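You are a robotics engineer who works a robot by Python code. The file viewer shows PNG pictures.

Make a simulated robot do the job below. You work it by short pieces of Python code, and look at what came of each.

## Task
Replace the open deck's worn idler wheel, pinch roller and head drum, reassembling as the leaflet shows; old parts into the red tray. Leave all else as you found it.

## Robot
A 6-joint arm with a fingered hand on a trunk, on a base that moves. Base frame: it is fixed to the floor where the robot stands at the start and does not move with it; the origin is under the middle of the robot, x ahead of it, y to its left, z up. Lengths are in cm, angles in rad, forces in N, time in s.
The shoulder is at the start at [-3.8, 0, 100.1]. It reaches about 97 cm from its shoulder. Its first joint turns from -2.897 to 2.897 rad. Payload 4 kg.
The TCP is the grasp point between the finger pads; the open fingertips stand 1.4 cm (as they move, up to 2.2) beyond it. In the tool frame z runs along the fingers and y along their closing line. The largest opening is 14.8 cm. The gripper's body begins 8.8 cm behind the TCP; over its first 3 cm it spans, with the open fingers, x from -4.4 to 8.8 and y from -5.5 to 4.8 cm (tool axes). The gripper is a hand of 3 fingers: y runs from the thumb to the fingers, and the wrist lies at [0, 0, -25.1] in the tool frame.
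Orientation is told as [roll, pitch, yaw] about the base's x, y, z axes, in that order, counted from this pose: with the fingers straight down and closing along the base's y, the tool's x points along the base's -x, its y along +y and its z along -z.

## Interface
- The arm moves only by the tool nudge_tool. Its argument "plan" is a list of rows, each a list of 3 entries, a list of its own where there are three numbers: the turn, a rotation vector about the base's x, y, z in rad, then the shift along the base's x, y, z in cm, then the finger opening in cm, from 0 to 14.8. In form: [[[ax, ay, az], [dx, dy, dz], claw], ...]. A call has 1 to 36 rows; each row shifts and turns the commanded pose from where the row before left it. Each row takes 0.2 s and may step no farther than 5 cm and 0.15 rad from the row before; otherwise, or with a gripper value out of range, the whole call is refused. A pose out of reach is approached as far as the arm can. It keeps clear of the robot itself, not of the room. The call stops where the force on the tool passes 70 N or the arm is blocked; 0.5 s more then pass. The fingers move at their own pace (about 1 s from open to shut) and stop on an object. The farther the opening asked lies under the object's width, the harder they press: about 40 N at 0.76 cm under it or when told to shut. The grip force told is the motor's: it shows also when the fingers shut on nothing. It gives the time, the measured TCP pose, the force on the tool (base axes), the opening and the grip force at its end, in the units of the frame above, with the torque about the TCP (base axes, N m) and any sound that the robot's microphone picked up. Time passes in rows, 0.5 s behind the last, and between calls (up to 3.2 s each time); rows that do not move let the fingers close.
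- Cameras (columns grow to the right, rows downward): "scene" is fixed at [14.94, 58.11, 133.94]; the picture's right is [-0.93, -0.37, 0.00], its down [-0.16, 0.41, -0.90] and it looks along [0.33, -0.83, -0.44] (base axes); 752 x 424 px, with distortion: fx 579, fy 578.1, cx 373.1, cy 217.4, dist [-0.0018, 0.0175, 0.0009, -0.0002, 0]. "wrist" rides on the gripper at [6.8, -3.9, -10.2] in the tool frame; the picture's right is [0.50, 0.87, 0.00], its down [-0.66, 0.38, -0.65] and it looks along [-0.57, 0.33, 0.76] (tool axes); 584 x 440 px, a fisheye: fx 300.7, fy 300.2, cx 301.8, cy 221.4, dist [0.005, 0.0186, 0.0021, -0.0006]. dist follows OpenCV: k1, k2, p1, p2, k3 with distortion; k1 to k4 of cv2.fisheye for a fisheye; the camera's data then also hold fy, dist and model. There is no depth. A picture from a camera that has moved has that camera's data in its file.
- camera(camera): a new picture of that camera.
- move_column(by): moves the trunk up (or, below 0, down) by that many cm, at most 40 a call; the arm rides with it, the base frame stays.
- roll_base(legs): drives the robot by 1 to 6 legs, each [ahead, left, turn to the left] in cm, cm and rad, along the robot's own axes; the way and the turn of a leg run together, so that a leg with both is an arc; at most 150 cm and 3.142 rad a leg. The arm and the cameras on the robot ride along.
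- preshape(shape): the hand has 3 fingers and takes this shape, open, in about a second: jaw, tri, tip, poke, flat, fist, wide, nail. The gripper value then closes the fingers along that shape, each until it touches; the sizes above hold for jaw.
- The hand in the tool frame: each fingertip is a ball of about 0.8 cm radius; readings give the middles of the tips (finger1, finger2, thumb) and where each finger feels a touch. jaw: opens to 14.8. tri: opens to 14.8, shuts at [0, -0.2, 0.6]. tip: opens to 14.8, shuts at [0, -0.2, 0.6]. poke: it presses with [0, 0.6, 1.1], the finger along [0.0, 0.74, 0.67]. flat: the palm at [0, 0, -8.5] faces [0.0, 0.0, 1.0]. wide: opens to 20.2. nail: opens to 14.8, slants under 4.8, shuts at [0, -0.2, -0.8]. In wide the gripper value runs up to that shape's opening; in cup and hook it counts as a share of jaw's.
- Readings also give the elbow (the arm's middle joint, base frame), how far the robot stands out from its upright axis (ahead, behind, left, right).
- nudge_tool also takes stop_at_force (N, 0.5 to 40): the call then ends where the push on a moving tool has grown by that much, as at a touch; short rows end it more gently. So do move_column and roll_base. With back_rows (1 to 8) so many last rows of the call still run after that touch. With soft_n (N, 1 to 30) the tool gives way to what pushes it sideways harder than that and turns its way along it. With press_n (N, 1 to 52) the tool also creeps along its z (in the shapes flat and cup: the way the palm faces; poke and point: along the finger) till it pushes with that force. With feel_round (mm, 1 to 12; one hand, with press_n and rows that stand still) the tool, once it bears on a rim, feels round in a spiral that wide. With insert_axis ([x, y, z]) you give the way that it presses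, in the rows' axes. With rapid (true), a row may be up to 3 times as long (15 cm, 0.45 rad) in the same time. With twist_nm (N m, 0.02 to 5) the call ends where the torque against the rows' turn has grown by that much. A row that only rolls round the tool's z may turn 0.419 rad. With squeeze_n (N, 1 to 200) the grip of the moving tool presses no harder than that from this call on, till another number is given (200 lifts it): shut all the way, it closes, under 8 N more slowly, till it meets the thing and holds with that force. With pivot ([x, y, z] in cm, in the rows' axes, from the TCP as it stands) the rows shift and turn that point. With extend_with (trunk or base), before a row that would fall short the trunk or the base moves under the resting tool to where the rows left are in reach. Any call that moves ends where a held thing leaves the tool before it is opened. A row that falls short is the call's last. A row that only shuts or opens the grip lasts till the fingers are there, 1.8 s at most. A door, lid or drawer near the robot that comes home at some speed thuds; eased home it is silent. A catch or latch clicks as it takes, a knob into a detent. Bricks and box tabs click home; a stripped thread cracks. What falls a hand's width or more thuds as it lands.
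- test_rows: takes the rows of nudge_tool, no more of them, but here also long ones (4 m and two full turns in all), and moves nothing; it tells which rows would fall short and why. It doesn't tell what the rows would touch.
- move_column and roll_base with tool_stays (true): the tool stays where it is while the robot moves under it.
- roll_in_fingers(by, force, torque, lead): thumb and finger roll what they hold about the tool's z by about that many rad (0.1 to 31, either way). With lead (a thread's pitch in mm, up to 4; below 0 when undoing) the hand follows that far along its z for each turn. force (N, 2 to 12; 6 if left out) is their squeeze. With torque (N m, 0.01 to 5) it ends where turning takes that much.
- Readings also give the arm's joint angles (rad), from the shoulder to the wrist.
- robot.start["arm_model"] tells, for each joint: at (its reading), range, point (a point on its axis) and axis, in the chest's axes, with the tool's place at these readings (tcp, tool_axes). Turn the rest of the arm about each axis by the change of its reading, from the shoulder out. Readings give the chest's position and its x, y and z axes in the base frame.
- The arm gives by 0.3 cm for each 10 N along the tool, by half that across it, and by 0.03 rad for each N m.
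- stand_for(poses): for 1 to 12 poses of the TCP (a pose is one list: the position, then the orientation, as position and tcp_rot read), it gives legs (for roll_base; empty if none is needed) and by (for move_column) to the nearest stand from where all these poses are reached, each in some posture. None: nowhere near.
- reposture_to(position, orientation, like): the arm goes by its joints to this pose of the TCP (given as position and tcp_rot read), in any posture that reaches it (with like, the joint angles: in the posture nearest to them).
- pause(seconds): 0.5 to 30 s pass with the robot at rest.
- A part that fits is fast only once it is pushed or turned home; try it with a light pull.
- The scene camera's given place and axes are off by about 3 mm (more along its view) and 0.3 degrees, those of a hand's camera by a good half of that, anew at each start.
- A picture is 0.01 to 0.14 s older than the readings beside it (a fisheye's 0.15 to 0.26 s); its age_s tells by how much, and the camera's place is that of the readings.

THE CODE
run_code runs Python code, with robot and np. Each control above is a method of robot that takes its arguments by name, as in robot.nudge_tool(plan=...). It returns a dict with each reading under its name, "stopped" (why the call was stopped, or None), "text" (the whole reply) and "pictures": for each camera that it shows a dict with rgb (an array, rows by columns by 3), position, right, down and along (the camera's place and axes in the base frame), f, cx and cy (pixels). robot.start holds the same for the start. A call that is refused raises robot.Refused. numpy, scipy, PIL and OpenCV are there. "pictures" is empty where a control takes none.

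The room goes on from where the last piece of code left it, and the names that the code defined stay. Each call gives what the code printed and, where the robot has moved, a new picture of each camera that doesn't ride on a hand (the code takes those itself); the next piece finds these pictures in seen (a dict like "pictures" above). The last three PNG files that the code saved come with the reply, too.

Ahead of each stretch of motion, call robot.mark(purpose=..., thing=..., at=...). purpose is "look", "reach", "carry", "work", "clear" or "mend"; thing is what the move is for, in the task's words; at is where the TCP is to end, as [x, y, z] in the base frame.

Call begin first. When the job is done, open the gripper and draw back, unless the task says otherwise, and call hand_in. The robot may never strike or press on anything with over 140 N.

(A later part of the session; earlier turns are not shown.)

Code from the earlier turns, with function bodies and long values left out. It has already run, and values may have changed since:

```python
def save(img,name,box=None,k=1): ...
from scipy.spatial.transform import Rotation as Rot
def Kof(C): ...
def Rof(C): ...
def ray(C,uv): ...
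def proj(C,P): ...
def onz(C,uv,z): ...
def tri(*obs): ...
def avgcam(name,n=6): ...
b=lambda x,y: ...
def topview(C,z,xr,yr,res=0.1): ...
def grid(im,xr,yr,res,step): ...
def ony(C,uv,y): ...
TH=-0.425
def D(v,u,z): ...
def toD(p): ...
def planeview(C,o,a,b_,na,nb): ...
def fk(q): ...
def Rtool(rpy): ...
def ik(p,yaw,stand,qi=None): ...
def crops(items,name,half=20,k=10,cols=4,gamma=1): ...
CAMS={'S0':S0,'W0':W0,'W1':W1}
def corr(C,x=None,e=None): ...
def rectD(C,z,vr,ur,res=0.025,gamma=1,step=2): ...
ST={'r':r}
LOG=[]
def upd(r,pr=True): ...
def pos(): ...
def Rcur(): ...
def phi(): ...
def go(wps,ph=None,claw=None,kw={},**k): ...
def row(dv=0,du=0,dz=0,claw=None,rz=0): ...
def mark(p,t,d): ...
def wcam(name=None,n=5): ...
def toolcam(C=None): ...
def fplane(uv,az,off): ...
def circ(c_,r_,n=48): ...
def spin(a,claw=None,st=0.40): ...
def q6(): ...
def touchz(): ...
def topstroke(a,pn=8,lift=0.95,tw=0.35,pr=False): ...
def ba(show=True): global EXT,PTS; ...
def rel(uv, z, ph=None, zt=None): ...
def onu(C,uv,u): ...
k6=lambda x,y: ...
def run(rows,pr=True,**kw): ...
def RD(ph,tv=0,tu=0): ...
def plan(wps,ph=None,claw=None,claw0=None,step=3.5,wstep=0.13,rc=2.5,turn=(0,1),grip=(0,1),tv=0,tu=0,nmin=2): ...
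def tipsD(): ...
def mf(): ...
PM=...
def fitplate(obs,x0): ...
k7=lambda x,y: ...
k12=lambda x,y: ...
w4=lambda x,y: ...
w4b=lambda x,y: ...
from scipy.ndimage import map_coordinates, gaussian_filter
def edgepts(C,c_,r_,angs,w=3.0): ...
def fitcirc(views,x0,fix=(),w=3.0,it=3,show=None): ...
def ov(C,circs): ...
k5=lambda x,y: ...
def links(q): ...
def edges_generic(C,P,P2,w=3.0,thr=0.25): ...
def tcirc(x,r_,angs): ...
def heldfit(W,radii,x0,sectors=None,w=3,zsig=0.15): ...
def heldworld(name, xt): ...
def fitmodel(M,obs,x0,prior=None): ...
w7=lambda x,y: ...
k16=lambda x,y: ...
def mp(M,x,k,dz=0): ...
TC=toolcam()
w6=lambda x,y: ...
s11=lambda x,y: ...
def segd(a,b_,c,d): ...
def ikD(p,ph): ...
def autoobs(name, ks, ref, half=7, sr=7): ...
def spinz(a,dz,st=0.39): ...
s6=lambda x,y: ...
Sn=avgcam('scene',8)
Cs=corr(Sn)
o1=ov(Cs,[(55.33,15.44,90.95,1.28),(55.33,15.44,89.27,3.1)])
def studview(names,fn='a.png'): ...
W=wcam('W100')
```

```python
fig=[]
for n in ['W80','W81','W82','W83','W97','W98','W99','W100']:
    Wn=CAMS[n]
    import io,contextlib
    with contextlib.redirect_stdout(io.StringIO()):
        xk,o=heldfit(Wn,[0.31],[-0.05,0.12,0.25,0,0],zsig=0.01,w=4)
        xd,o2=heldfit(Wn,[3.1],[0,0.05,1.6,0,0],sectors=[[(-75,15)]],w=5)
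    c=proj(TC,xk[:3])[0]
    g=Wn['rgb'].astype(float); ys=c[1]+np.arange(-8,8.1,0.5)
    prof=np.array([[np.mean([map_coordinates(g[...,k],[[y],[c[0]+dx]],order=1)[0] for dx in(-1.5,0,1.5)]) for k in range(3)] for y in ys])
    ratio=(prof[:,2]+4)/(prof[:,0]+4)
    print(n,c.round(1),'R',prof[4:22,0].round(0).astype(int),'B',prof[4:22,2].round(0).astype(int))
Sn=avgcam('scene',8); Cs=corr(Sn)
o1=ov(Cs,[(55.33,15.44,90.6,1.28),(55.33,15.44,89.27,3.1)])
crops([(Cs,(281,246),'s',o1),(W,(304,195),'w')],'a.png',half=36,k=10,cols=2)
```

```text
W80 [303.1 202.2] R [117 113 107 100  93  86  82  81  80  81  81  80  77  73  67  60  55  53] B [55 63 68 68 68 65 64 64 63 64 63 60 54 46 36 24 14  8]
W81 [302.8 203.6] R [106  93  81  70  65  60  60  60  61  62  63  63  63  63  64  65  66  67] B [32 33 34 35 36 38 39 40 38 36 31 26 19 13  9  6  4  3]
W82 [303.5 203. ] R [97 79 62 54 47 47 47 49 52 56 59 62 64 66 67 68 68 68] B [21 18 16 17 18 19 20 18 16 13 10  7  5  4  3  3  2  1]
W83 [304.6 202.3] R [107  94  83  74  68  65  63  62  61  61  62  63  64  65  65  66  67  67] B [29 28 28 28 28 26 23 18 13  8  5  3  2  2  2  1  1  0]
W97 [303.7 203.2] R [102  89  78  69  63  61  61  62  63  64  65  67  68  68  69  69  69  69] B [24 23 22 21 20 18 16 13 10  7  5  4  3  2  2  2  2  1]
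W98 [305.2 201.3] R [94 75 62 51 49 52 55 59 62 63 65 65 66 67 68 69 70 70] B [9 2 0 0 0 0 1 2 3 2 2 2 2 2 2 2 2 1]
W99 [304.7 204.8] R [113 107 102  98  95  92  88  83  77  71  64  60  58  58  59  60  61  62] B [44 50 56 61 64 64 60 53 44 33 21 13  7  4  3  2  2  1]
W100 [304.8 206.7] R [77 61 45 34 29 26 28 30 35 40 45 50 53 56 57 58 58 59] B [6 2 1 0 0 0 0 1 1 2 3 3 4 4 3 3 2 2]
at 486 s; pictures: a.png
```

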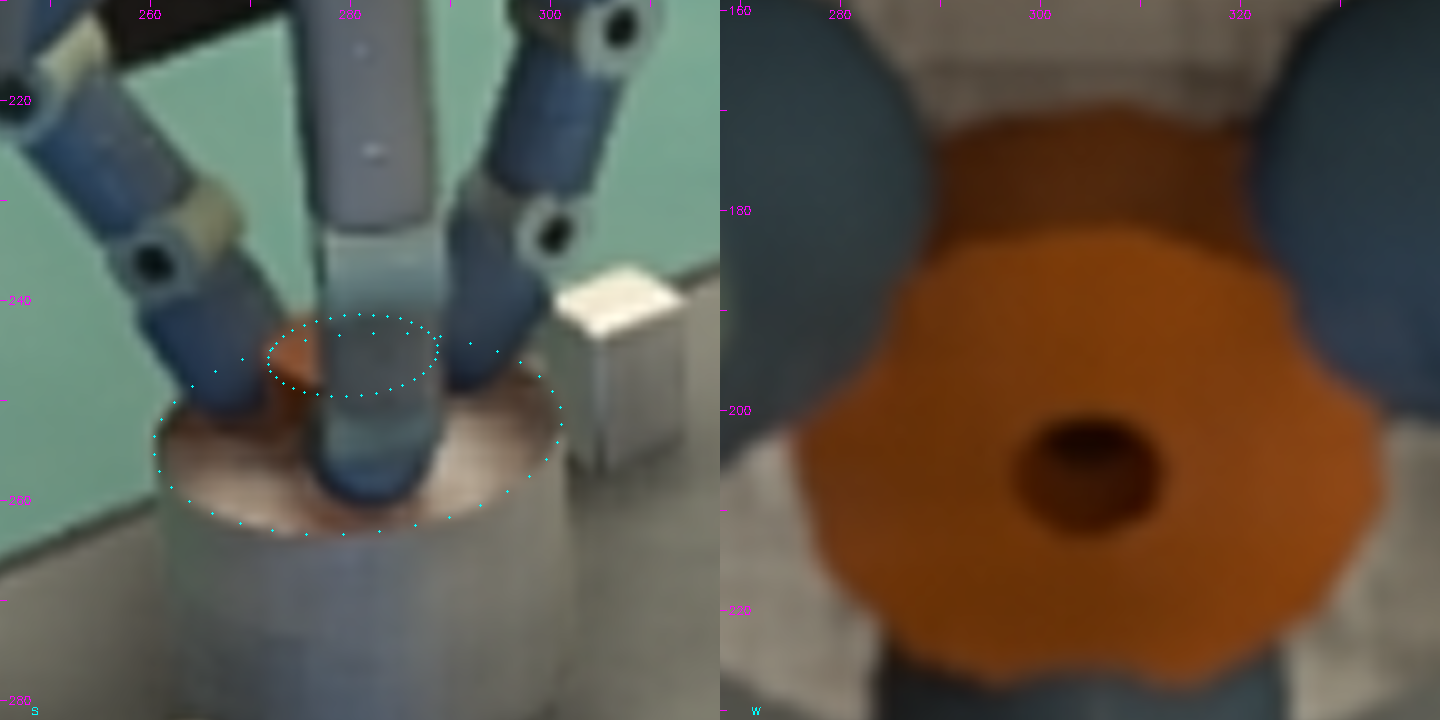

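```python
def studedge(n,x0=[-0.05,0.12,0.25,0,0]):
    Wn=CAMS[n]
    with contextlib.redirect_stdout(io.StringIO()):
        xk,o=heldfit(Wn,[0.31],x0,zsig=0.01,w=4)
    c=proj(TC,xk[:3])[0]
    g=Wn['rgb'].astype(float); ys=c[1]+np.arange(-8,8.1,0.5)
    prof=np.array([[np.mean([map_coordinates(g[...,k],[[y],[c[0]+dx]],order=1)[0] for dx in(-1.5,0,1.5)]) for k in range(3)] for y in ys])
    print(n,c.round(1),'R',prof[4:24,0].round(0).astype(int),'B',prof[4:24,2].round(0).astype(int))
r=run([row(0.04,0,0.03,claw=3.4),row(claw=3.4)],pr=False)
r=run(spin(5.45)+[row(claw=0)]); print(tipsD(),touchz(),q6(),ST['cmd'])
W=wcam('W101'); studedge('W101')
r=run(spinz(-5.45,-0.04)+[row(),row()],twist_nm=0.15); print(tipsD(),touchz(),q6(),mf())
W=wcam('W102'); studedge('W102')
crops([(CAMS['W101'],(304,200),'before'),(W,(304,200),'after')],'a.png',half=36,k=10,cols=2)
```

```text
t 491.6 D [55.41 15.16 90.63] rot [ 0.002 -0.002  1.306] F [-0.6 -0.8  0. ] T [ 0.    0.   -0.01] w 2.21 g 14.2 tips [[1.55, 0.83, 0.65], [-1.59, 0.89, 0.54], [-0.02, -1.72, 0.49]] stop None ['touch: [[1.0, 0.66, 0.66], [-1.09, 0.59, 0.48], [-0.09, -1.24, 0.51]]', "joints allow a turn about the tool's z of: [5.76, -0.175]"]
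[[54.2  13.89 89.98]
 [54.96 16.93 90.09]
 [57.07 14.73 90.14]] [89.97 90.15 90.12] -2.738 [55.413 15.282 90.769]
W101 [304.5 205.7] R [91 75 61 50 45 42 42 43 46 49 53 56 59 61 62 63 64 64 64 65] B [18 16 16 15 17 18 19 20 18 17 14 11  8  6  4  3  2  2  1  0]
t 495.2 D [55.52 15.21 90.48] rot [-0.002 -0.002  2.133] F [ 2.6 -1.7 -0.7] T [ 0.   -0.05  0.02] w 2.14 g 20.1 tips [[1.46, 0.77, 0.53], [-1.64, 0.8, 0.53], [-0.02, -1.72, 0.49]] stop None ['mean force: [1.54, -2.18, 0.14]', 'touch: [[0.99, 0.65, 0.57], [-1.2, 0.63, 0.49], [-0.13, -1.27, 0.52]]', "joints allow a turn about the tool's z of: [0.175, -5.585]"]
[[55.64 13.57 89.95]
 [53.97 16.18 89.95]
 [56.96 16.15 89.99]] [89.91 89.99 89.96] 2.714 [ 2.302 -1.351  0.14 ]
W102 [304.2 206.7] R [86 70 54 42 38 34 34 35 36 38 40 43 46 49 52 53 54 55 55 56] B [11  6  2  1  2  4  5  6  6  6  6  5  5  5  4  4  3  2  1  0]
at 495 s; pictures: scene, a.png
```

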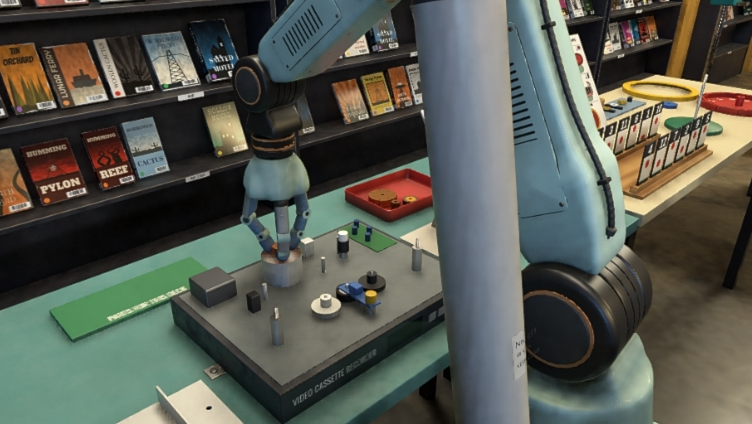

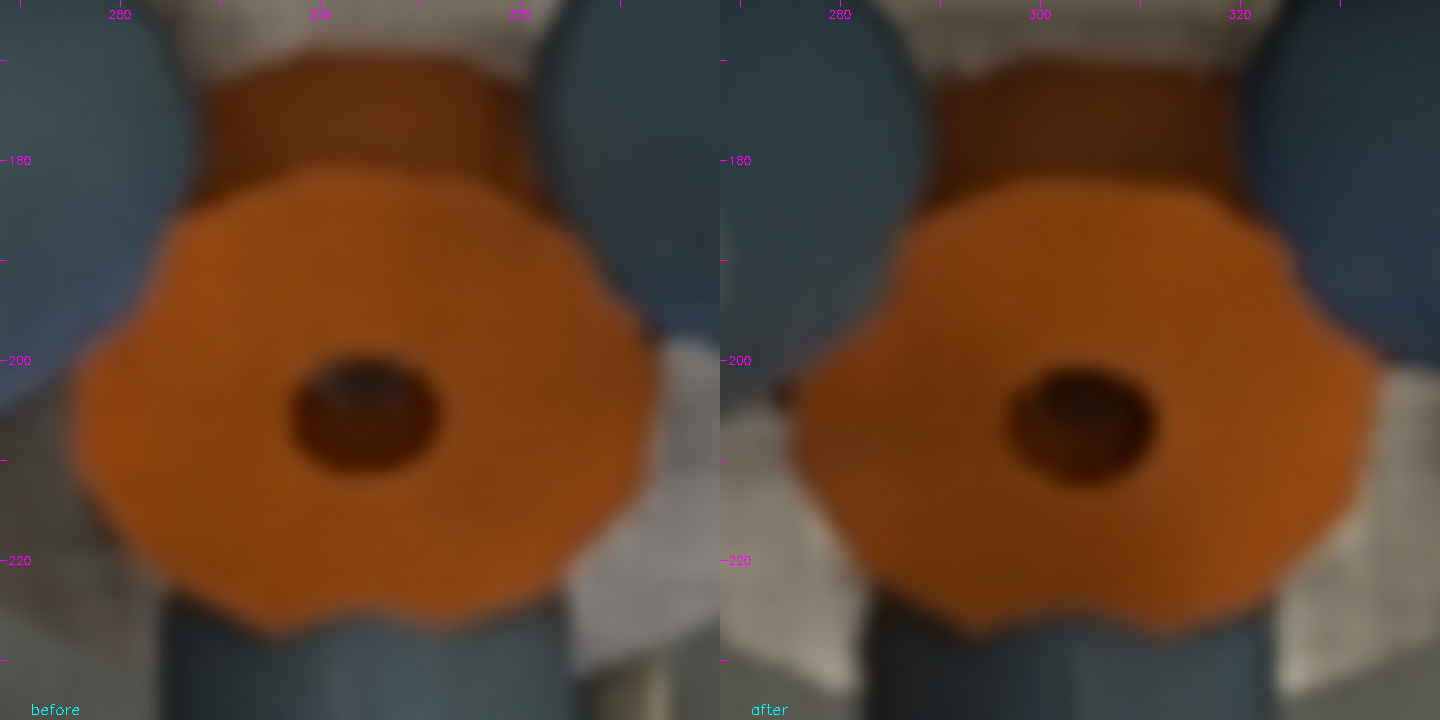

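```python
r=run([row(0.02,-0.02,0.08,claw=3.4),row(claw=3.4)],pr=False)
r=run(spin(5.45)+[row(claw=0),row(claw=0)],squeeze_n=22); print(tipsD(),touchz(),q6(),ST['cmd'])
W=wcam('W103'); studedge('W103')
r=run(spinz(-5.4,-0.04,st=0.155),twist_nm=0.13); print(tipsD(),touchz(),q6(),mf(),r['ft_torque'])
W=wcam('W104'); studedge('W104')
crops([(CAMS['W103'],(304,200),'before'),(W,(304,200),'after')],'a.png',half=36,k=10,cols=2)
```

```text
t 500.9 D [55.55 15.19 90.74] rot [-0.003  0.     1.304] F [ 1.4 -2.7  0.2] T [ 0.01 -0.07  0.01] w 2.16 g 21.5 tips [[1.49, 0.75, 0.47], [-1.63, 0.9, 0.48], [0.02, -1.61, 0.49]] stop None ['mean force: [0.08, -0.98, 0.82]', 'touch: [[1.07, 0.65, 0.47], [-1.2, 0.75, 0.48], [-0.07, -1.07, 0.44]]', "joints allow a turn about the tool's z of: [5.76, -0.175]"]
[[54.44 13.95 90.27]
 [55.11 16.99 90.26]
 [57.1  14.74 90.25]] [90.27 90.26 90.3 ] -2.737 [55.476 15.268 90.832]
W103 [306.6 205.4] R [92 75 64 57 54 54 54 55 57 59 60 61 61 62 62 62 62 63 64 65] B [21 19 21 26 30 35 37 38 38 37 34 30 25 19 14  9  6  3  2  0]
t 506.4 D [55.39 15.45 90.55] rot [-0.007  0.003 -2.285] F [-1.4  1.   0.2] T [0.02 0.01 0.12] w 2.18 g 22.3 tips [[1.65, 0.66, 0.53], [-1.5, 1.0, 0.55], [0.02, -1.61, 0.49]] stop stopped in row 24: the torque grew by the amount asked; the commanded pose is now the measured one ['touch: [[1.08, 0.69, 0.38], [-1.21, 0.68, 0.42], [-0.09, -1.12, 0.46]]', "joints allow a turn about the tool's z of: [2.094, -3.84]", 'stopped in row 24: the torque grew by the amount asked; the commanded pose is now the measured one']
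[[56.96 16.27 90.02]
 [55.16 13.67 89.99]
 [54.18 16.52 90.07]] [90.17 90.12 90.1 ] 0.85 [-1.438  0.995  0.2  ] [0.02, 0.0, 0.12]
W104 [304.8 204.8] R [ 96  95  95  96  99 100 102 103 103 102 101  97  91  83  71  59  47  38  32  30] B [38 46 54 61 68 73 77 79 81 81 80 77 72 63 52 40 27 16  7  2]
at 506 s; pictures: scene, a.png
```

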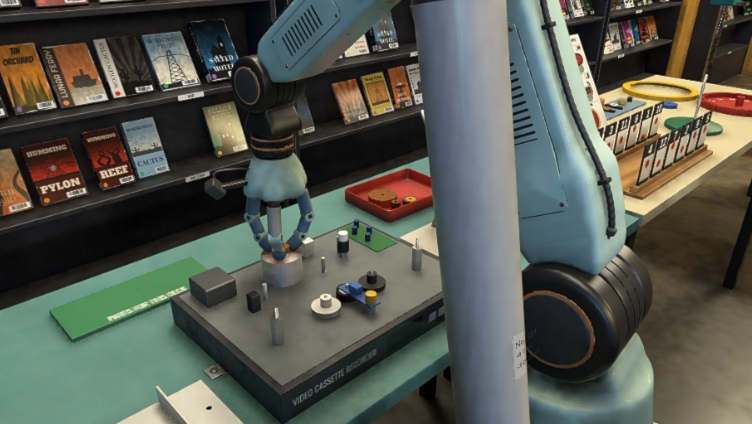

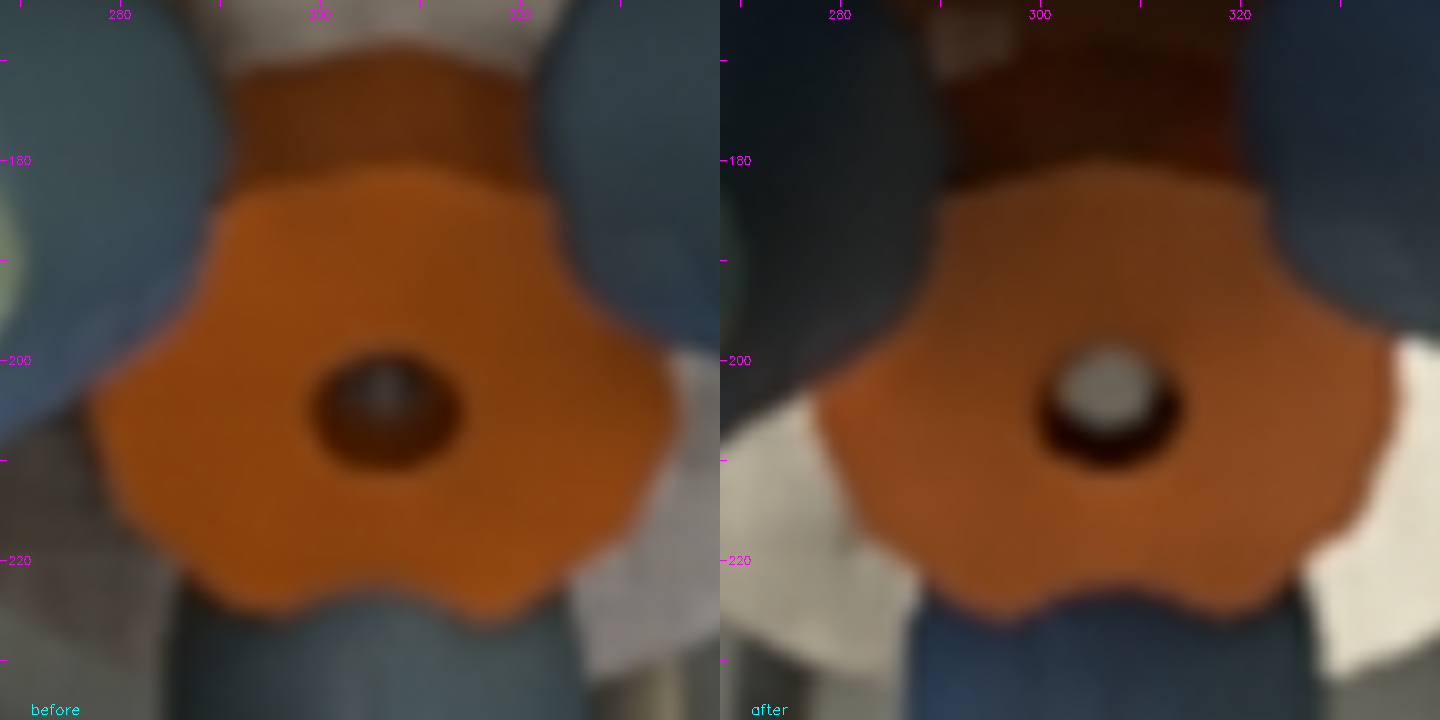

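```python
for i in range(3):
    r=run([row(rz=-0.04),row(),row()]); print(r['ft_torque'],phi())
    if abs(r['ft_torque'][2])>0.19: break
W=wcam('W105'); studedge('W105')
crops([(CAMS['W104'],(304,200),'before'),(W,(304,200),'after')],'a.png',half=36,k=10,cols=2)
```

```text
t 507.1 D [55.4  15.44 90.55] rot [-0.007  0.002 -2.325] F [-1.4  4.1  0.5] T [0.03 0.   0.17] w 2.16 g 21.8 tips [[1.65, 0.66, 0.53], [-1.5, 1.0, 0.55], [0.02, -1.61, 0.49]] stop None ['mean force: [0.72, 3.36, 0.23]', 'touch: [[0.98, 0.72, 0.51], [-1.14, 0.66, 0.53], [-0.12, -1.12, 0.56]]', "joints allow a turn about the tool's z of: [2.094, -3.84]"]
[0.03, -0.01, 0.17] -2.325
t 508.0 D [55.4  15.46 90.55] rot [-0.007  0.004 -2.362] F [-0.2  0.  -0.5] T [ 0.03 -0.02  0.21] w 2.16 g 22.3 tips [[1.51, 0.82, 0.45], [-1.5, 1.0, 0.55], [0.02, -1.61, 0.49]] stop None ['mean force: [0.28, 1.05, 0.05]', 'touch: [[1.11, 0.71, 0.51], [-1.19, 0.68, 0.53], [-0.14, -1.09, 0.47]]', "joints allow a turn about the tool's z of: [2.094, -3.84]"]
[0.02, -0.03, 0.21] -2.362
W105 [306.5 205.3] R [104 104 103 101  98  96  95  95  94  95  94  91  85  77  66  53  42  32  28  26] B [53 64 71 75 77 77 77 77 78 78 77 75 69 60 49 36 23 12  5  1]
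at 508 s; pictures: scene, a.png
```

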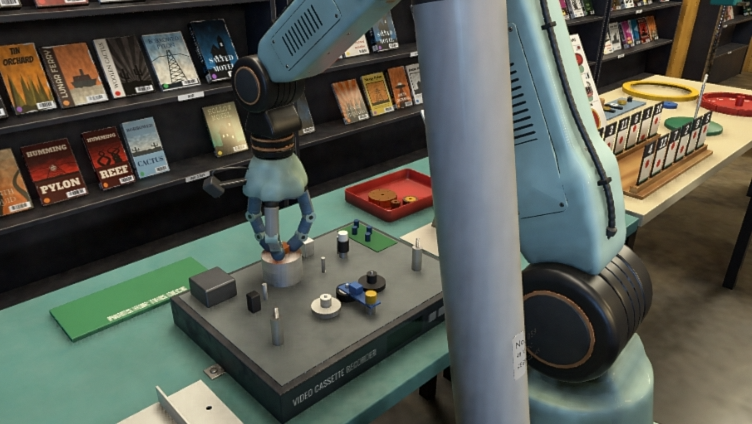

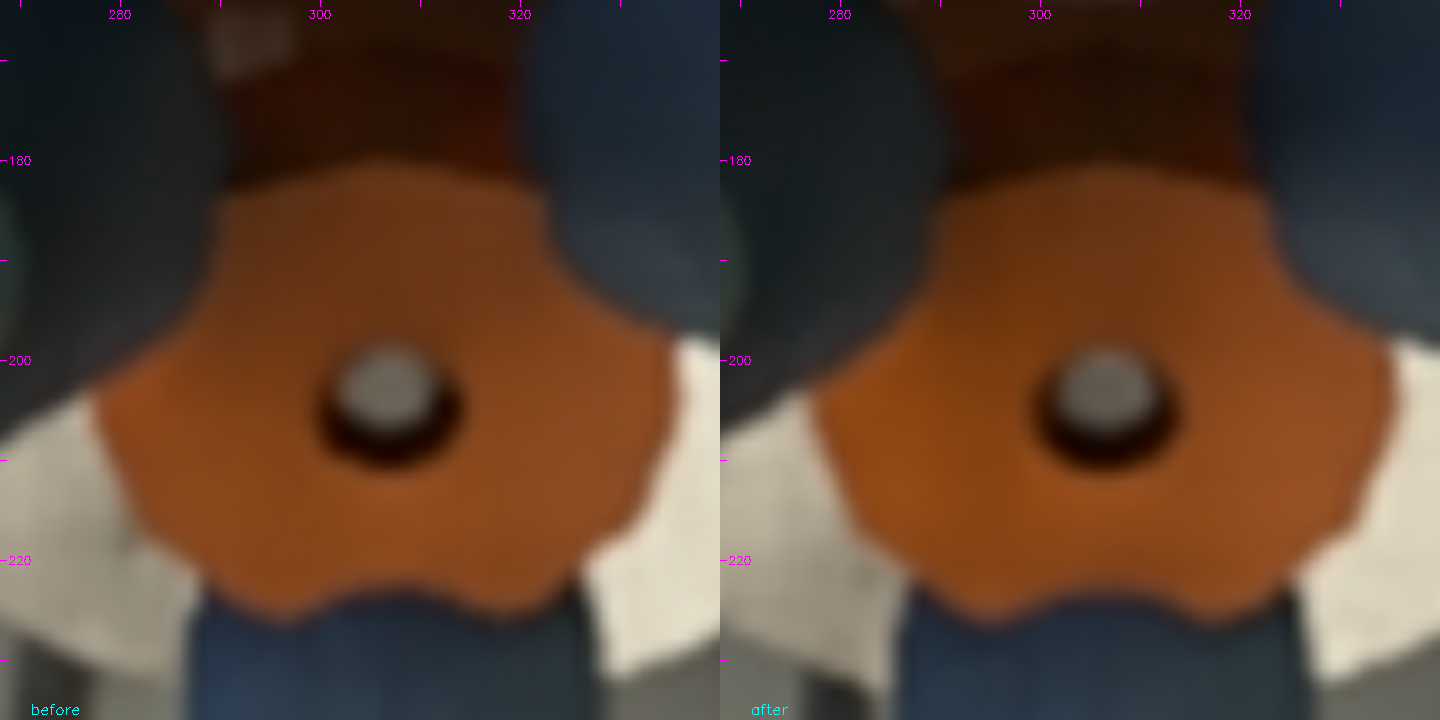

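```python
for l in LOG:
    if l['grip_width']>9 or l.get('shape')=='wide':
        Rt=Rtool(l['tcp_rot']); tips=np.array([toD(t) for t in np.array(l['position'])+np.array(l['fingertips'])@Rt.T]).round(2)
        rv=(Rot.from_euler('xyz',l['tcp_rot'])*Rot.from_euler('z',l['tcp_rot'][2]).inv()).as_rotvec()
        print(l['t'],l['shape'],toD(l['position']).round(2),round(l['tcp_rot'][2]-TH,2),toD(rv).round(2),'F',toD(l['ft_force']).round(1),'w',l['grip_width'],l['grasp_force'],'tips',l['fingertips'],'touch',l.get('touch'))
for k in CAMS:
    if k[0]=='W' and 'r' in CAMS[k] and CAMS[k]['r']['grip_width']>9: print(k,CAMS[k]['r']['t'])
print(PM)
```

```text
2.8 tip [ 49.08   8.95 106.03] -0.0 [0. 0. 0.] F [-0.   0.3 -0.2] w 14.79 0.0 tips [[7.1, 4.05, 0.57], [-7.12, 4.15, 0.61], [-0.07, -8.13, 0.59]] touch None
45.1 jaw [42.55 25.4  94.27] -1.05 [ 0. -0.  0.] F [-0.4  0.2 -0.9] w 14.28 0.1 tips [[7.0, 3.95, 0.7], [-6.98, 4.16, 0.68], [0.05, -8.12, 0.56]] touch None
165.4 wide [42.03 58.02 87.31] -1.58 [ 0. -0.  0.] F [-0.5  0.8 -0.4] w 17.16 0.1 tips [[9.45, 5.56, -1.09], [-9.41, 5.42, -1.06], [0.02, -10.38, -0.82]] touch None
168.8 wide [44.5  12.18 93.03] -1.57 [0. 0. 0.] F [ 0.3 -0.5 -0.3] w 16.25 0.0 tips [[7.69, 4.45, 0.23], [-7.61, 4.39, 0.36], [0.01, -8.98, 0.09]] touch None
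170.6 wide [44.75 11.96 89.3 ] -1.58 [0. 0. 0.] F [ 0.4 -0.1 -0.2] w 17.4 0.1 tips [[8.42, 4.83, -0.27], [-8.28, 4.73, -0.28], [-0.03, -9.58, -0.37]] touch None
172.4 wide [44.9  11.85 89.38] -1.57 [0. 0. 0.] F [ 2.5 -0.1  0.1] w 12.25 10.1 tips [[4.88, 3.4, 0.83], [-4.84, 3.41, 0.75], [0.07, -8.09, 0.61]] touch [[5.19, 2.95, -0.04], [-5.04, 2.93, -0.02], [-0.04, -7.49, 0.5]]
173.1 wide [44.9  11.85 89.38] -1.57 [0. 0. 0.] F [ 3.1 -0.3 -0.1] w 12.18 8.9 tips [[4.88, 3.4, 0.83], [-4.84, 3.41, 0.75], [0.07, -8.09, 0.61]] touch [[5.16, 2.86, -0.16], [-5.0, 2.95, -0.08], [-0.04, -7.48, 0.4]]
174.5 wide [44.94 11.96 90.69] -1.57 [0. 0. 0.] F [-0.8 -0.6 -0.5] w 11.93 0.1 tips [[6.62, 3.7, 0.37], [-6.58, 3.69, 0.38], [-0.02, -6.89, 0.7]] touch None
178.7 wide [42.71 15.4  93.24] 3.14 [ 0.15 -0.    0.  ] F [ 0.1  0.4 -0.6] w 13.81 0.1 tips [[6.8, 3.91, 0.61], [-6.74, 3.91, 0.62], [0.03, -7.79, 0.56]] touch None
180.5 wide [42.55 15.48 89.79] 3.14 [ 0.15 -0.    0.  ] F [-0.6  0.1 -0.8] w 13.81 0.1 tips [[6.8, 3.91, 0.61], [-6.74, 3.91, 0.62], [0.03, -7.79, 0.56]] touch None
182.3 wide [42.61 15.77 89.77] 3.14 [ 0.15 -0.    0.  ] F [-0.2  7.2  0.5] w 11.43 16.2 tips [[5.68, 2.91, 0.68], [-5.43, 2.7, 0.6], [0.08, -6.49, 0.69]] touch [[5.23, 2.97, 0.39], [-5.13, 2.85, 0.22], [-0.03, -5.99, -0.75]]
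183.0 wide [42.61 15.79 89.77] 3.14 [ 0.16 -0.    0.  ] F [-0.1  8.4  0.1] w 11.43 16.0 tips [[5.74, 2.98, 0.74], [-5.5, 2.91, 0.58], [0.07, -6.46, 0.69]] touch [[5.26, 3.01, 0.46], [-5.13, 2.9, 0.21], [0.03, -6.0, -0.76]]
183.9 wide [42.56 15.95 89.76] 3.14 [ 0.16 -0.    0.  ] F [-1.6  2.7 -0.4] w 11.51 15.9 tips [[5.65, 3.22, 0.67], [-5.5, 2.95, 0.69], [0.05, -6.35, 0.75]] touch [[5.24, 3.15, 0.43], [-5.12, 3.07, 0.24], [-0.03, -5.75, -0.59]]
185.5 wide [42.67 16.25 90.33] 3.14 [ 0.15 -0.    0.  ] F [ 1.5  3.5 -3.8] w 10.9 16.4 tips [[5.47, 3.37, 0.62], [-4.82, 2.98, 0.6], [0.05, -6.35, 0.75]] touch [[5.1, 3.41, 0.33], [-5.12, 3.51, -1.31], [-0.05, -5.85, -0.91]]
187.2 wide [42.7  16.29 91.06] 3.14 [ 0.15 -0.    0.  ] F [ 1.2  2.2 -2.3] w 10.87 15.8 tips [[5.66, 3.29, 0.73], [-4.79, 3.06, 0.55], [-0.01, -6.13, 0.68]] touch [[5.18, 3.32, 0.47], [-5.14, 3.51, -1.35], [0.0, -5.7, -1.03]]
189.3 wide [42.78 16.38 92.98] 3.14 [ 0.15 -0.    0.  ] F [ 0.5  0.6 -1.9] w 10.78 16.2 tips [[5.66, 3.29, 0.73], [-4.79, 3.06, 0.55], [-0.02, -6.06, 0.74]] touch [[5.09, 3.3, 0.32], [-5.17, 3.44, -1.33], [0.03, -5.7, -1.13]]
194.4 wide [42.11 54.49 83.74] 3.11 [ 0.22 -0.01  0.  ] F [-0.5 -0.1 -2.3] w 10.78 15.8 tips [[5.44, 3.29, 0.67], [-4.79, 3.06, 0.55], [-0.02, -6.06, 0.74]] touch [[5.11, 3.44, 0.46], [-5.13, 3.47, -1.32], [0.03, -5.71, -1.06]]
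196.1 wide [41.99 54.53 82.3 ] 3.11 [ 0.21 -0.01  0.  ] F [ 0.3  0.7 -1.7] w 10.75 16.1 tips [[5.44, 3.29, 0.67], [-4.79, 3.06, 0.55], [0.03, -6.1, 0.69]] touch [[5.03, 3.25, 0.35], [-5.11, 3.54, -1.37], [0.07, -5.7, -0.98]]
197.0 wide [41.99 54.54 82.31] 3.11 [ 0.22 -0.01  0.  ] F [ 0.1  0.5 -2.2] w 10.74 16.7 tips [[5.44, 3.29, 0.67], [-4.79, 3.06, 0.55], [-0.04, -6.02, 0.69]] touch [[5.11, 3.43, 0.39], [-5.11, 3.51, -1.45], [-0.01, -5.6, -1.05]]
200.2 wide [41.99 54.54 82.51] 3.11 [ 0.22 -0.01  0.  ] F [-0.1  0.3 -0.6] w 13.97 0.0 tips [[6.74, 3.94, 0.57], [-6.77, 3.92, 0.65], [0.06, -7.83, 0.61]] touch None
201.3 wide [42.11 54.58 86.48] 3.11 [ 0.22 -0.01  0.  ] F [-1.3 -0.5  0.1] w 13.97 0.1 tips [[6.74, 3.94, 0.57], [-6.77, 3.92, 0.65], [0.06, -7.83, 0.61]] touch None
202.2 jaw [42.12 54.59 86.44] 3.11 [ 0.22 -0.01  0.  ] F [-0.4 -0.6 -0.4] w 14.71 0.1 tips [[7.1, 4.07, 0.57], [-7.09, 4.09, 0.62], [-0.01, -8.2, 0.55]] touch None
W12 168.8
W13 173.1
W14 174.5
W15 178.7
W16 183.0
W17 185.5
W18 187.2
W19 189.3
W20 194.4
W21 197.0
W22 200.2
{'sL': (0, 13.48, 0), 'sR': (0, -13.48, 0), 'hL': (1.02, 4.5, 0), 'hR': (1.02, -4.5, 0), 'lBL': (-3.05, 5.03, 0), 'lFL': (-5.0, 5.03, 0), 'lBR': (-3.05, -5.03, 0), 'lFR': (-5.0, -5.03, 0), 'tL': (-3.33, 1.0, 0), 'tR': (-3.33, -1.0, 0), 'tF': (-4.8, 0, 0), 'fB': (5.22, 9.57, 0), 'fF': (-5.22, 9.57, 0), 'cFL': (-5.22, 15.2, 0), 'cBL': (5.22, 15.2, 0), 'cBR': (5.22, -15.2, 0), 'gF': (-5.22, -9.57, 0), 'gB': (5.22, -9.57, 0)}
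at 508 s; pictures: none, as the robot has not moved
```

```python
save(CAMS['W16']['rgb'],'a.png',k=2); save(CAMS['W19']['rgb'],'b.png',k=2); save(CAMS['W22']['rgb'],'c.png',k=2)
```

```text
at 508 s; pictures: a.png, b.png, c.png
```

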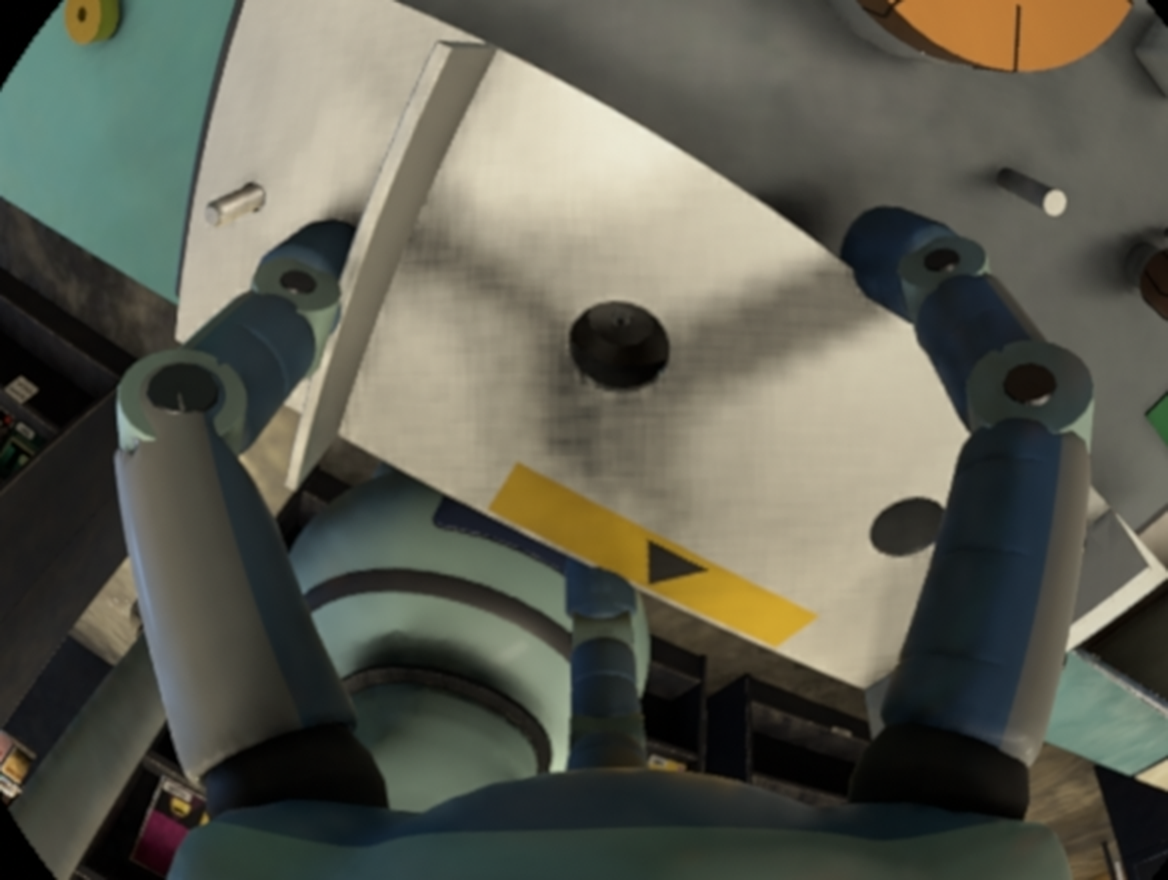

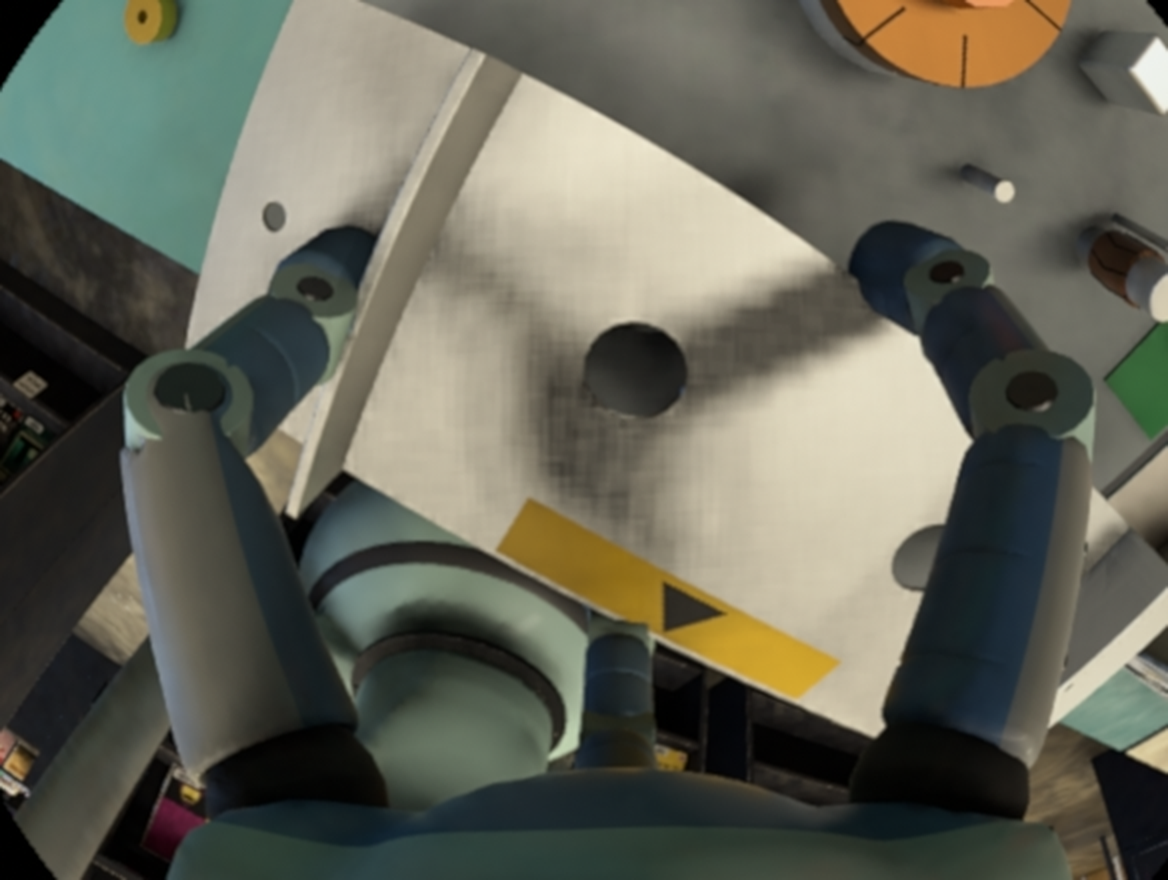

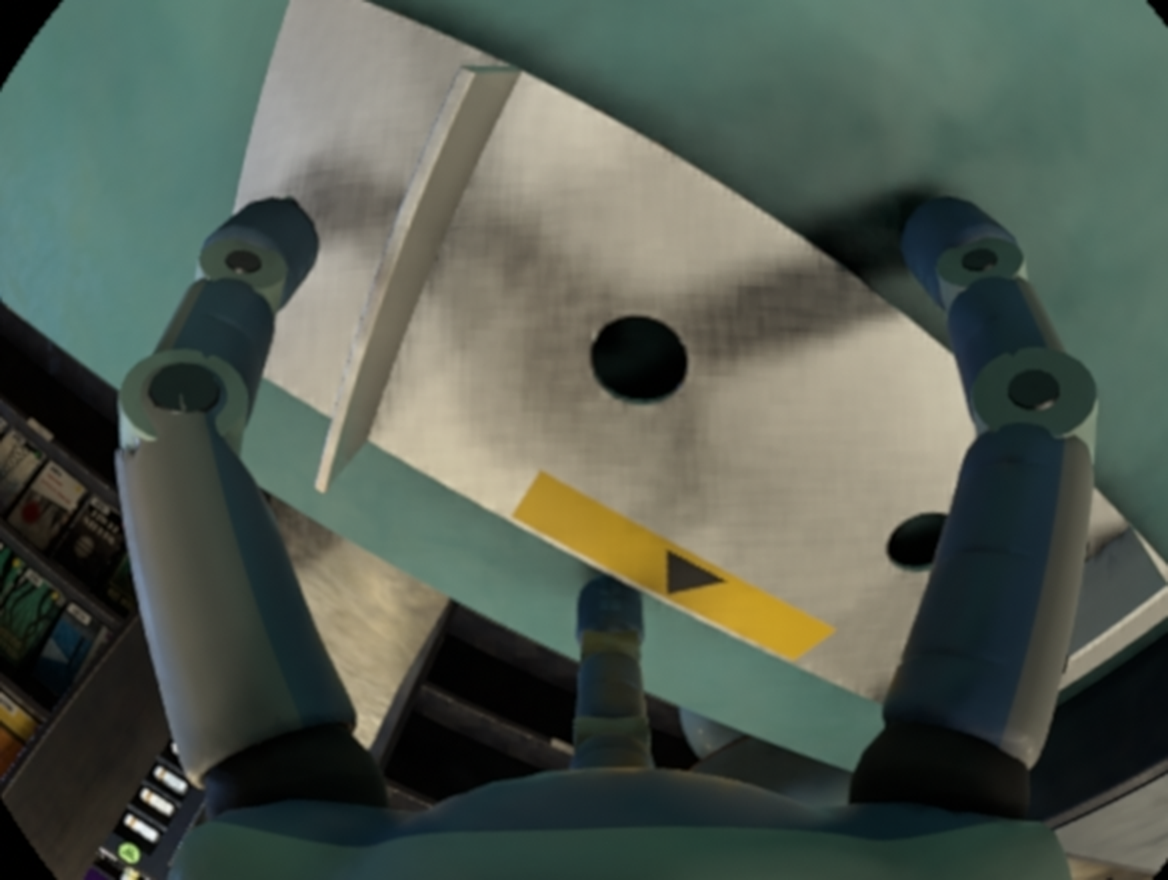

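```python
mark('clear','orange knob',(55.4,15.45,94))
r=run([row(claw=3.6)]); print(r.get('touch'))
mark('reach','carriage plate',(41.7,54.2,82.3))
c=ST['cmd']
r=go([(c[0],c[1],95.3),(41.75,54.15,93),(41.75,54.15,85.4)],ph=-np.pi,tv=0.15,claw=14,step=3.5,rc=3,turn=(0.12,0.8),grip=(0.12,0.6))
r=run([row()],pr=False)
W=wcam('W106'); save(W['rgb'],'a.png',k=2)
Sn=avgcam('scene',6); CAMS['S17']=Sn; save(Sn['rgb'],'c.png',box=(240,200,440,340),k=6)
```

```text
t 509.3 D [55.4  15.42 90.58] rot [-0.007  0.001 -2.367] F [0.3 0.  1.2] T [-0.04  0.01  0.01] w 3.61 g 0.1 tips [[2.35, 1.18, 0.5], [-2.13, 1.35, 0.56], [0.03, -2.68, 0.61]] stop None ['mean force: [0.3, 0.54, 0.53]', 'touch: [-, [-2.13, 1.25, 1.52], -]', "joints allow a turn about the tool's z of: [2.094, -3.84]"]
[None, [-2.13, 1.25, 1.52], None]
t 513.2 D [41.78 54.22 85.52] rot [-0.152  0.     3.14 ] F [-0.9  0.3  0.4] T [-0.    0.01 -0.02] w 13.9 g 0.1 tips [[6.7, 3.93, 0.61], [-6.74, 3.89, 0.58], [0.05, -7.69, 0.68]] stop None ["joints allow a turn about the tool's z of: [0.349, -5.585]"]
at 514 s; pictures: scene, a.png, c.png
```

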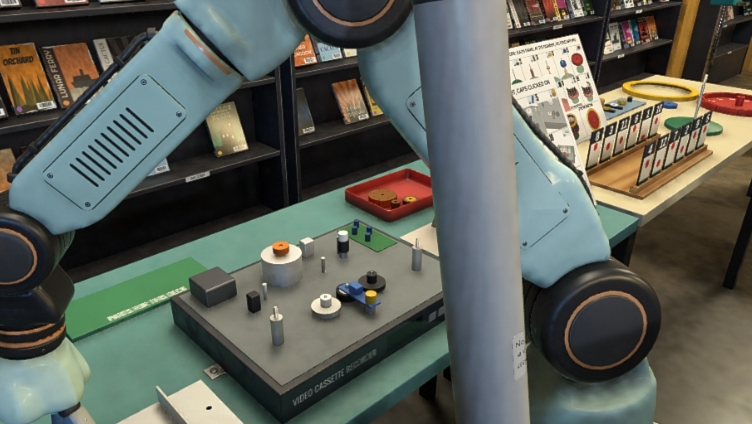

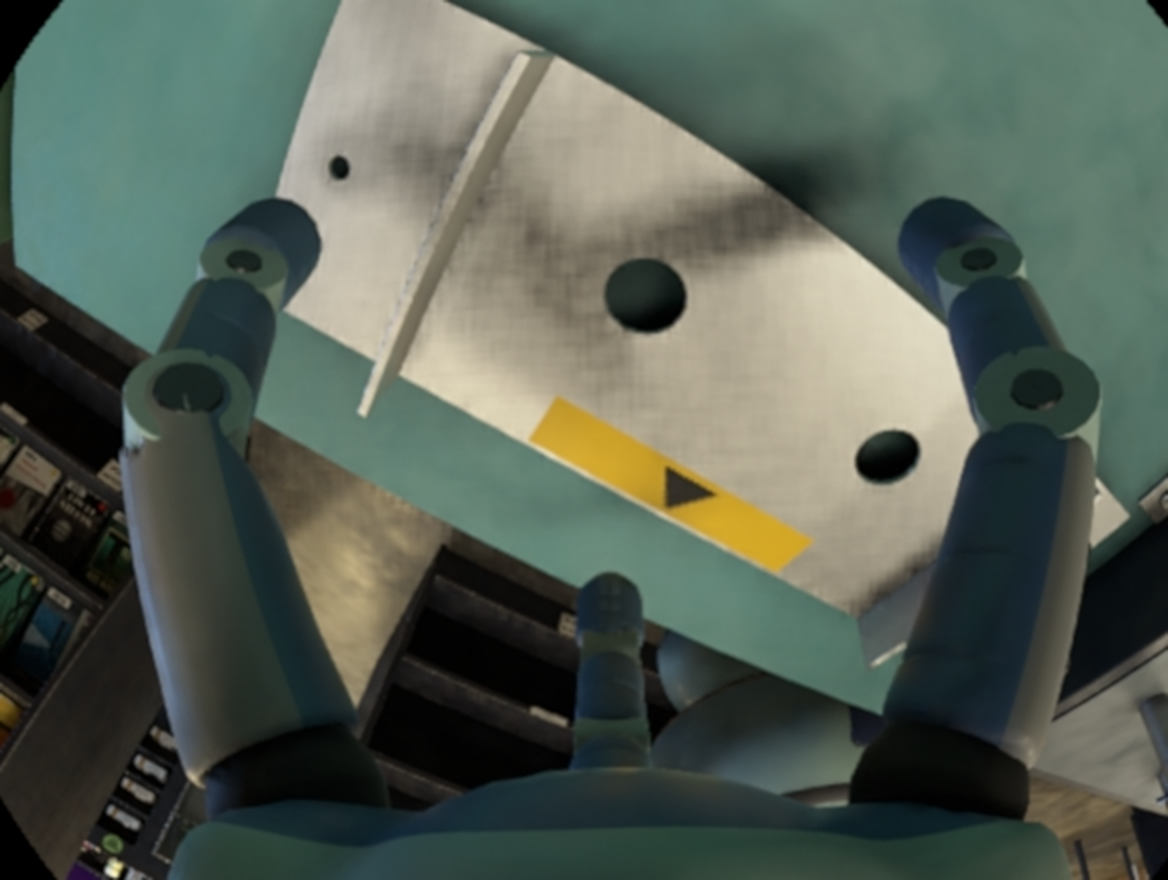

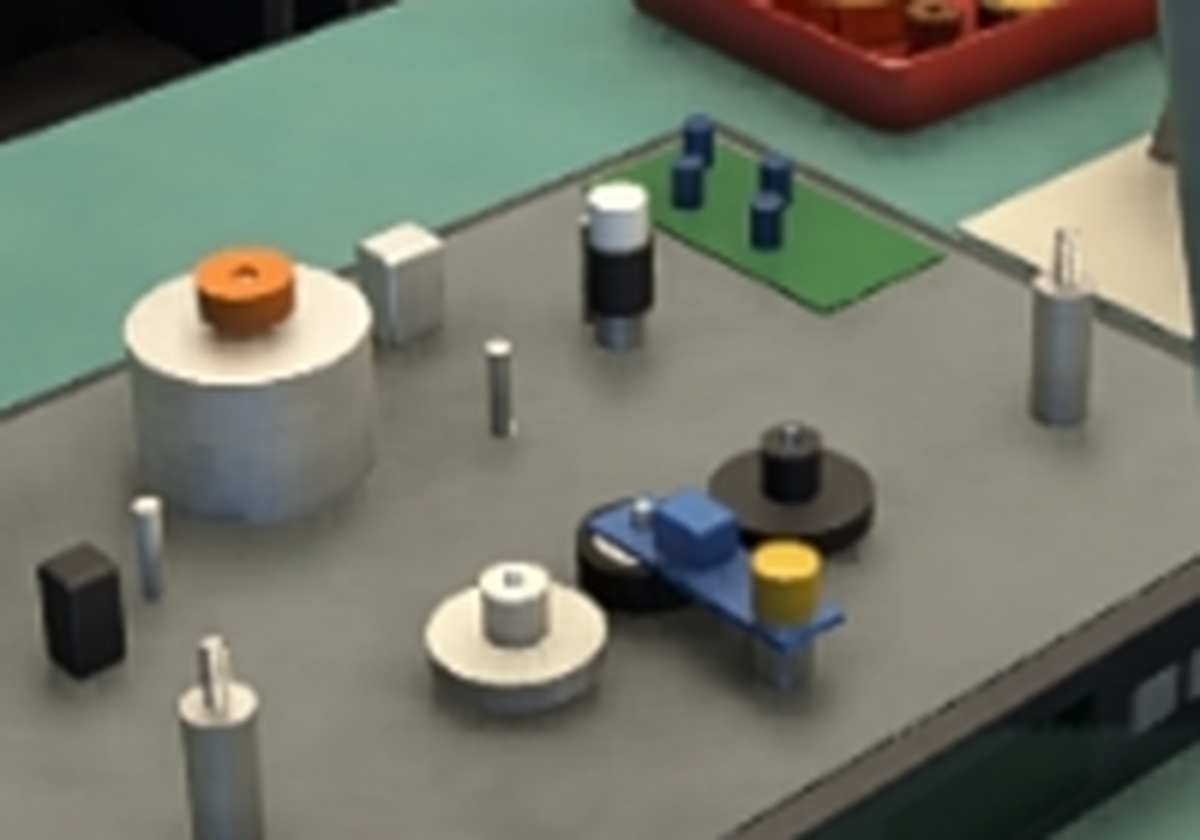

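```python
o106={'sL':b(339,167),'hL':b(645,296),'hR':b(887,457),'lBL':b(558,397),'lFL':b(529,440),'lBR':b(812,541),'lFR':b(778,572),'tL':b(666,467),'tR':b(717,494),'tF':b(666,507),'fB':b(552,57),'fF':b(399,375),'gF':b(858,617),'cBR':b(1129,513)}
o106['tL']=b(666,467); 
Cw=corr(W)
for k in ['tL','tR','tF']: print(k,toD(onz(Cw,o106[k],81.63)).round(2))
oo={k:v for k,v in o106.items() if k not in('tL','tR','tF')}
xp=fitplate([(Cw,oo)],[41.7,50,81.63,0,0,0])
print(pos(),ST['cmd'])
crops([(CAMS['S3'],(281,250),'S3'),(CAMS['S17'],(281,250),'now'),(CAMS['S3'],(342,240),'S3'),(CAMS['S17'],(342,240),'now'),(CAMS['S3'],(358,292),'S3'),(CAMS['S17'],(358,292),'now')],'a.png',half=26,k=9,cols=2)
```

```text
tL [38.35 50.85 81.63]
tR [38.39 48.9  81.63]
tF [36.95 49.92 81.63]
plate [41.745 49.915 81.63  -0.     0.009  0.   ] res 1.7 0.6
[41.767 54.226 85.52 ] [41.76  54.182 85.453]
at 514 s; pictures: a.png
```

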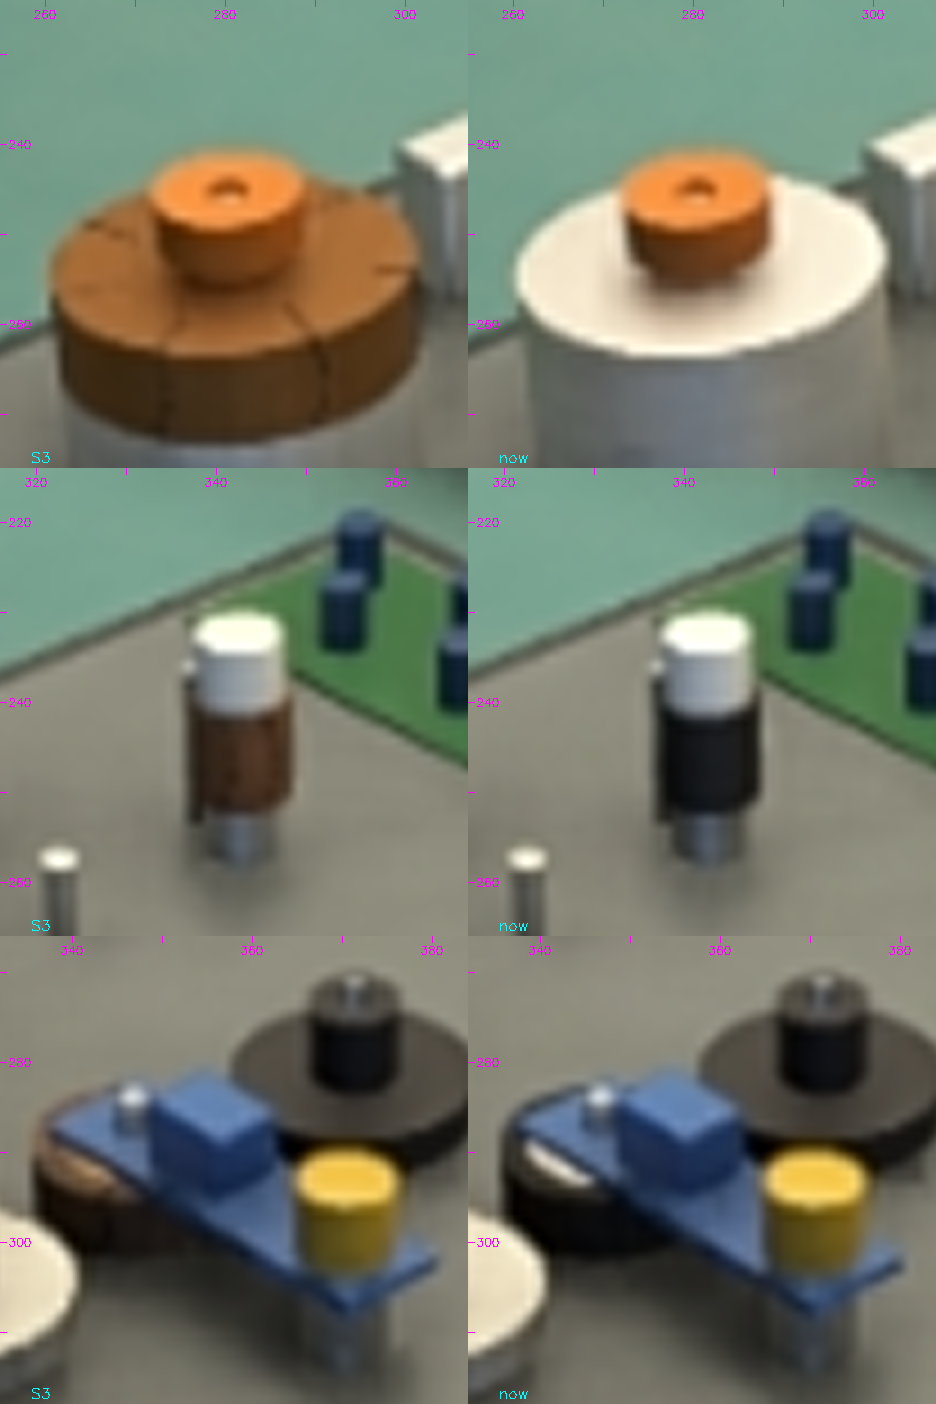

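```python
dz=82.22-ST['cmd'][2]
r=run([row(-0.02,-0.05,dz*0.35),row(dz=dz*0.3),row(dz=dz*0.2),row(dz=dz*0.1),row(dz=dz*0.05)],stop_at_force=3); print(tipsD())
if not r['stopped']:
    r=run([row(claw=12.6),row(claw=0),row(claw=0)],squeeze_n=14); print(tipsD(),touchz(),mf())
W=wcam('W107'); save(W['rgb'],'a.png',k=2)
```

```text
t 515.4 D [41.64 54.21 82.22] rot [-0.15  0.    3.14] F [-0.1  0.2  0.2] T [ 0.   -0.01  0.02] w 13.9 g 0.0 tips [[6.7, 3.93, 0.61], [-6.74, 3.89, 0.58], [0.05, -7.69, 0.68]] stop None ["joints allow a turn about the tool's z of: [0.349, -5.585]"]
[[48.34 50.41 81.03]
 [34.9  50.46 81.07]
 [41.7  61.92 82.7 ]]
t 517.1 D [41.63 54.23 82.17] rot [-0.156  0.     3.14 ] F [ 0.1 -0.2  0. ] T [ 0.1  -0.01  0.  ] w 11.43 g 13.6 tips [[5.67, 2.93, 0.71], [-5.53, 2.91, 0.69], [0.01, -6.09, 0.85]] stop None ['mean force: [0.03, -0.1, -0.02]', 'touch: [[5.3, 3.0, 0.14], [-5.12, 2.83, 0.02], [-0.02, -5.62, -0.71]]', "joints allow a turn about the tool's z of: [0.349, -5.585]"]
[[47.3  51.44 81.01]
 [36.1  51.47 81.04]
 [41.65 60.38 82.28]] [81.57 81.71 83.74] [ 0.069 -0.079 -0.02 ]
at 517 s; pictures: scene, a.png
```

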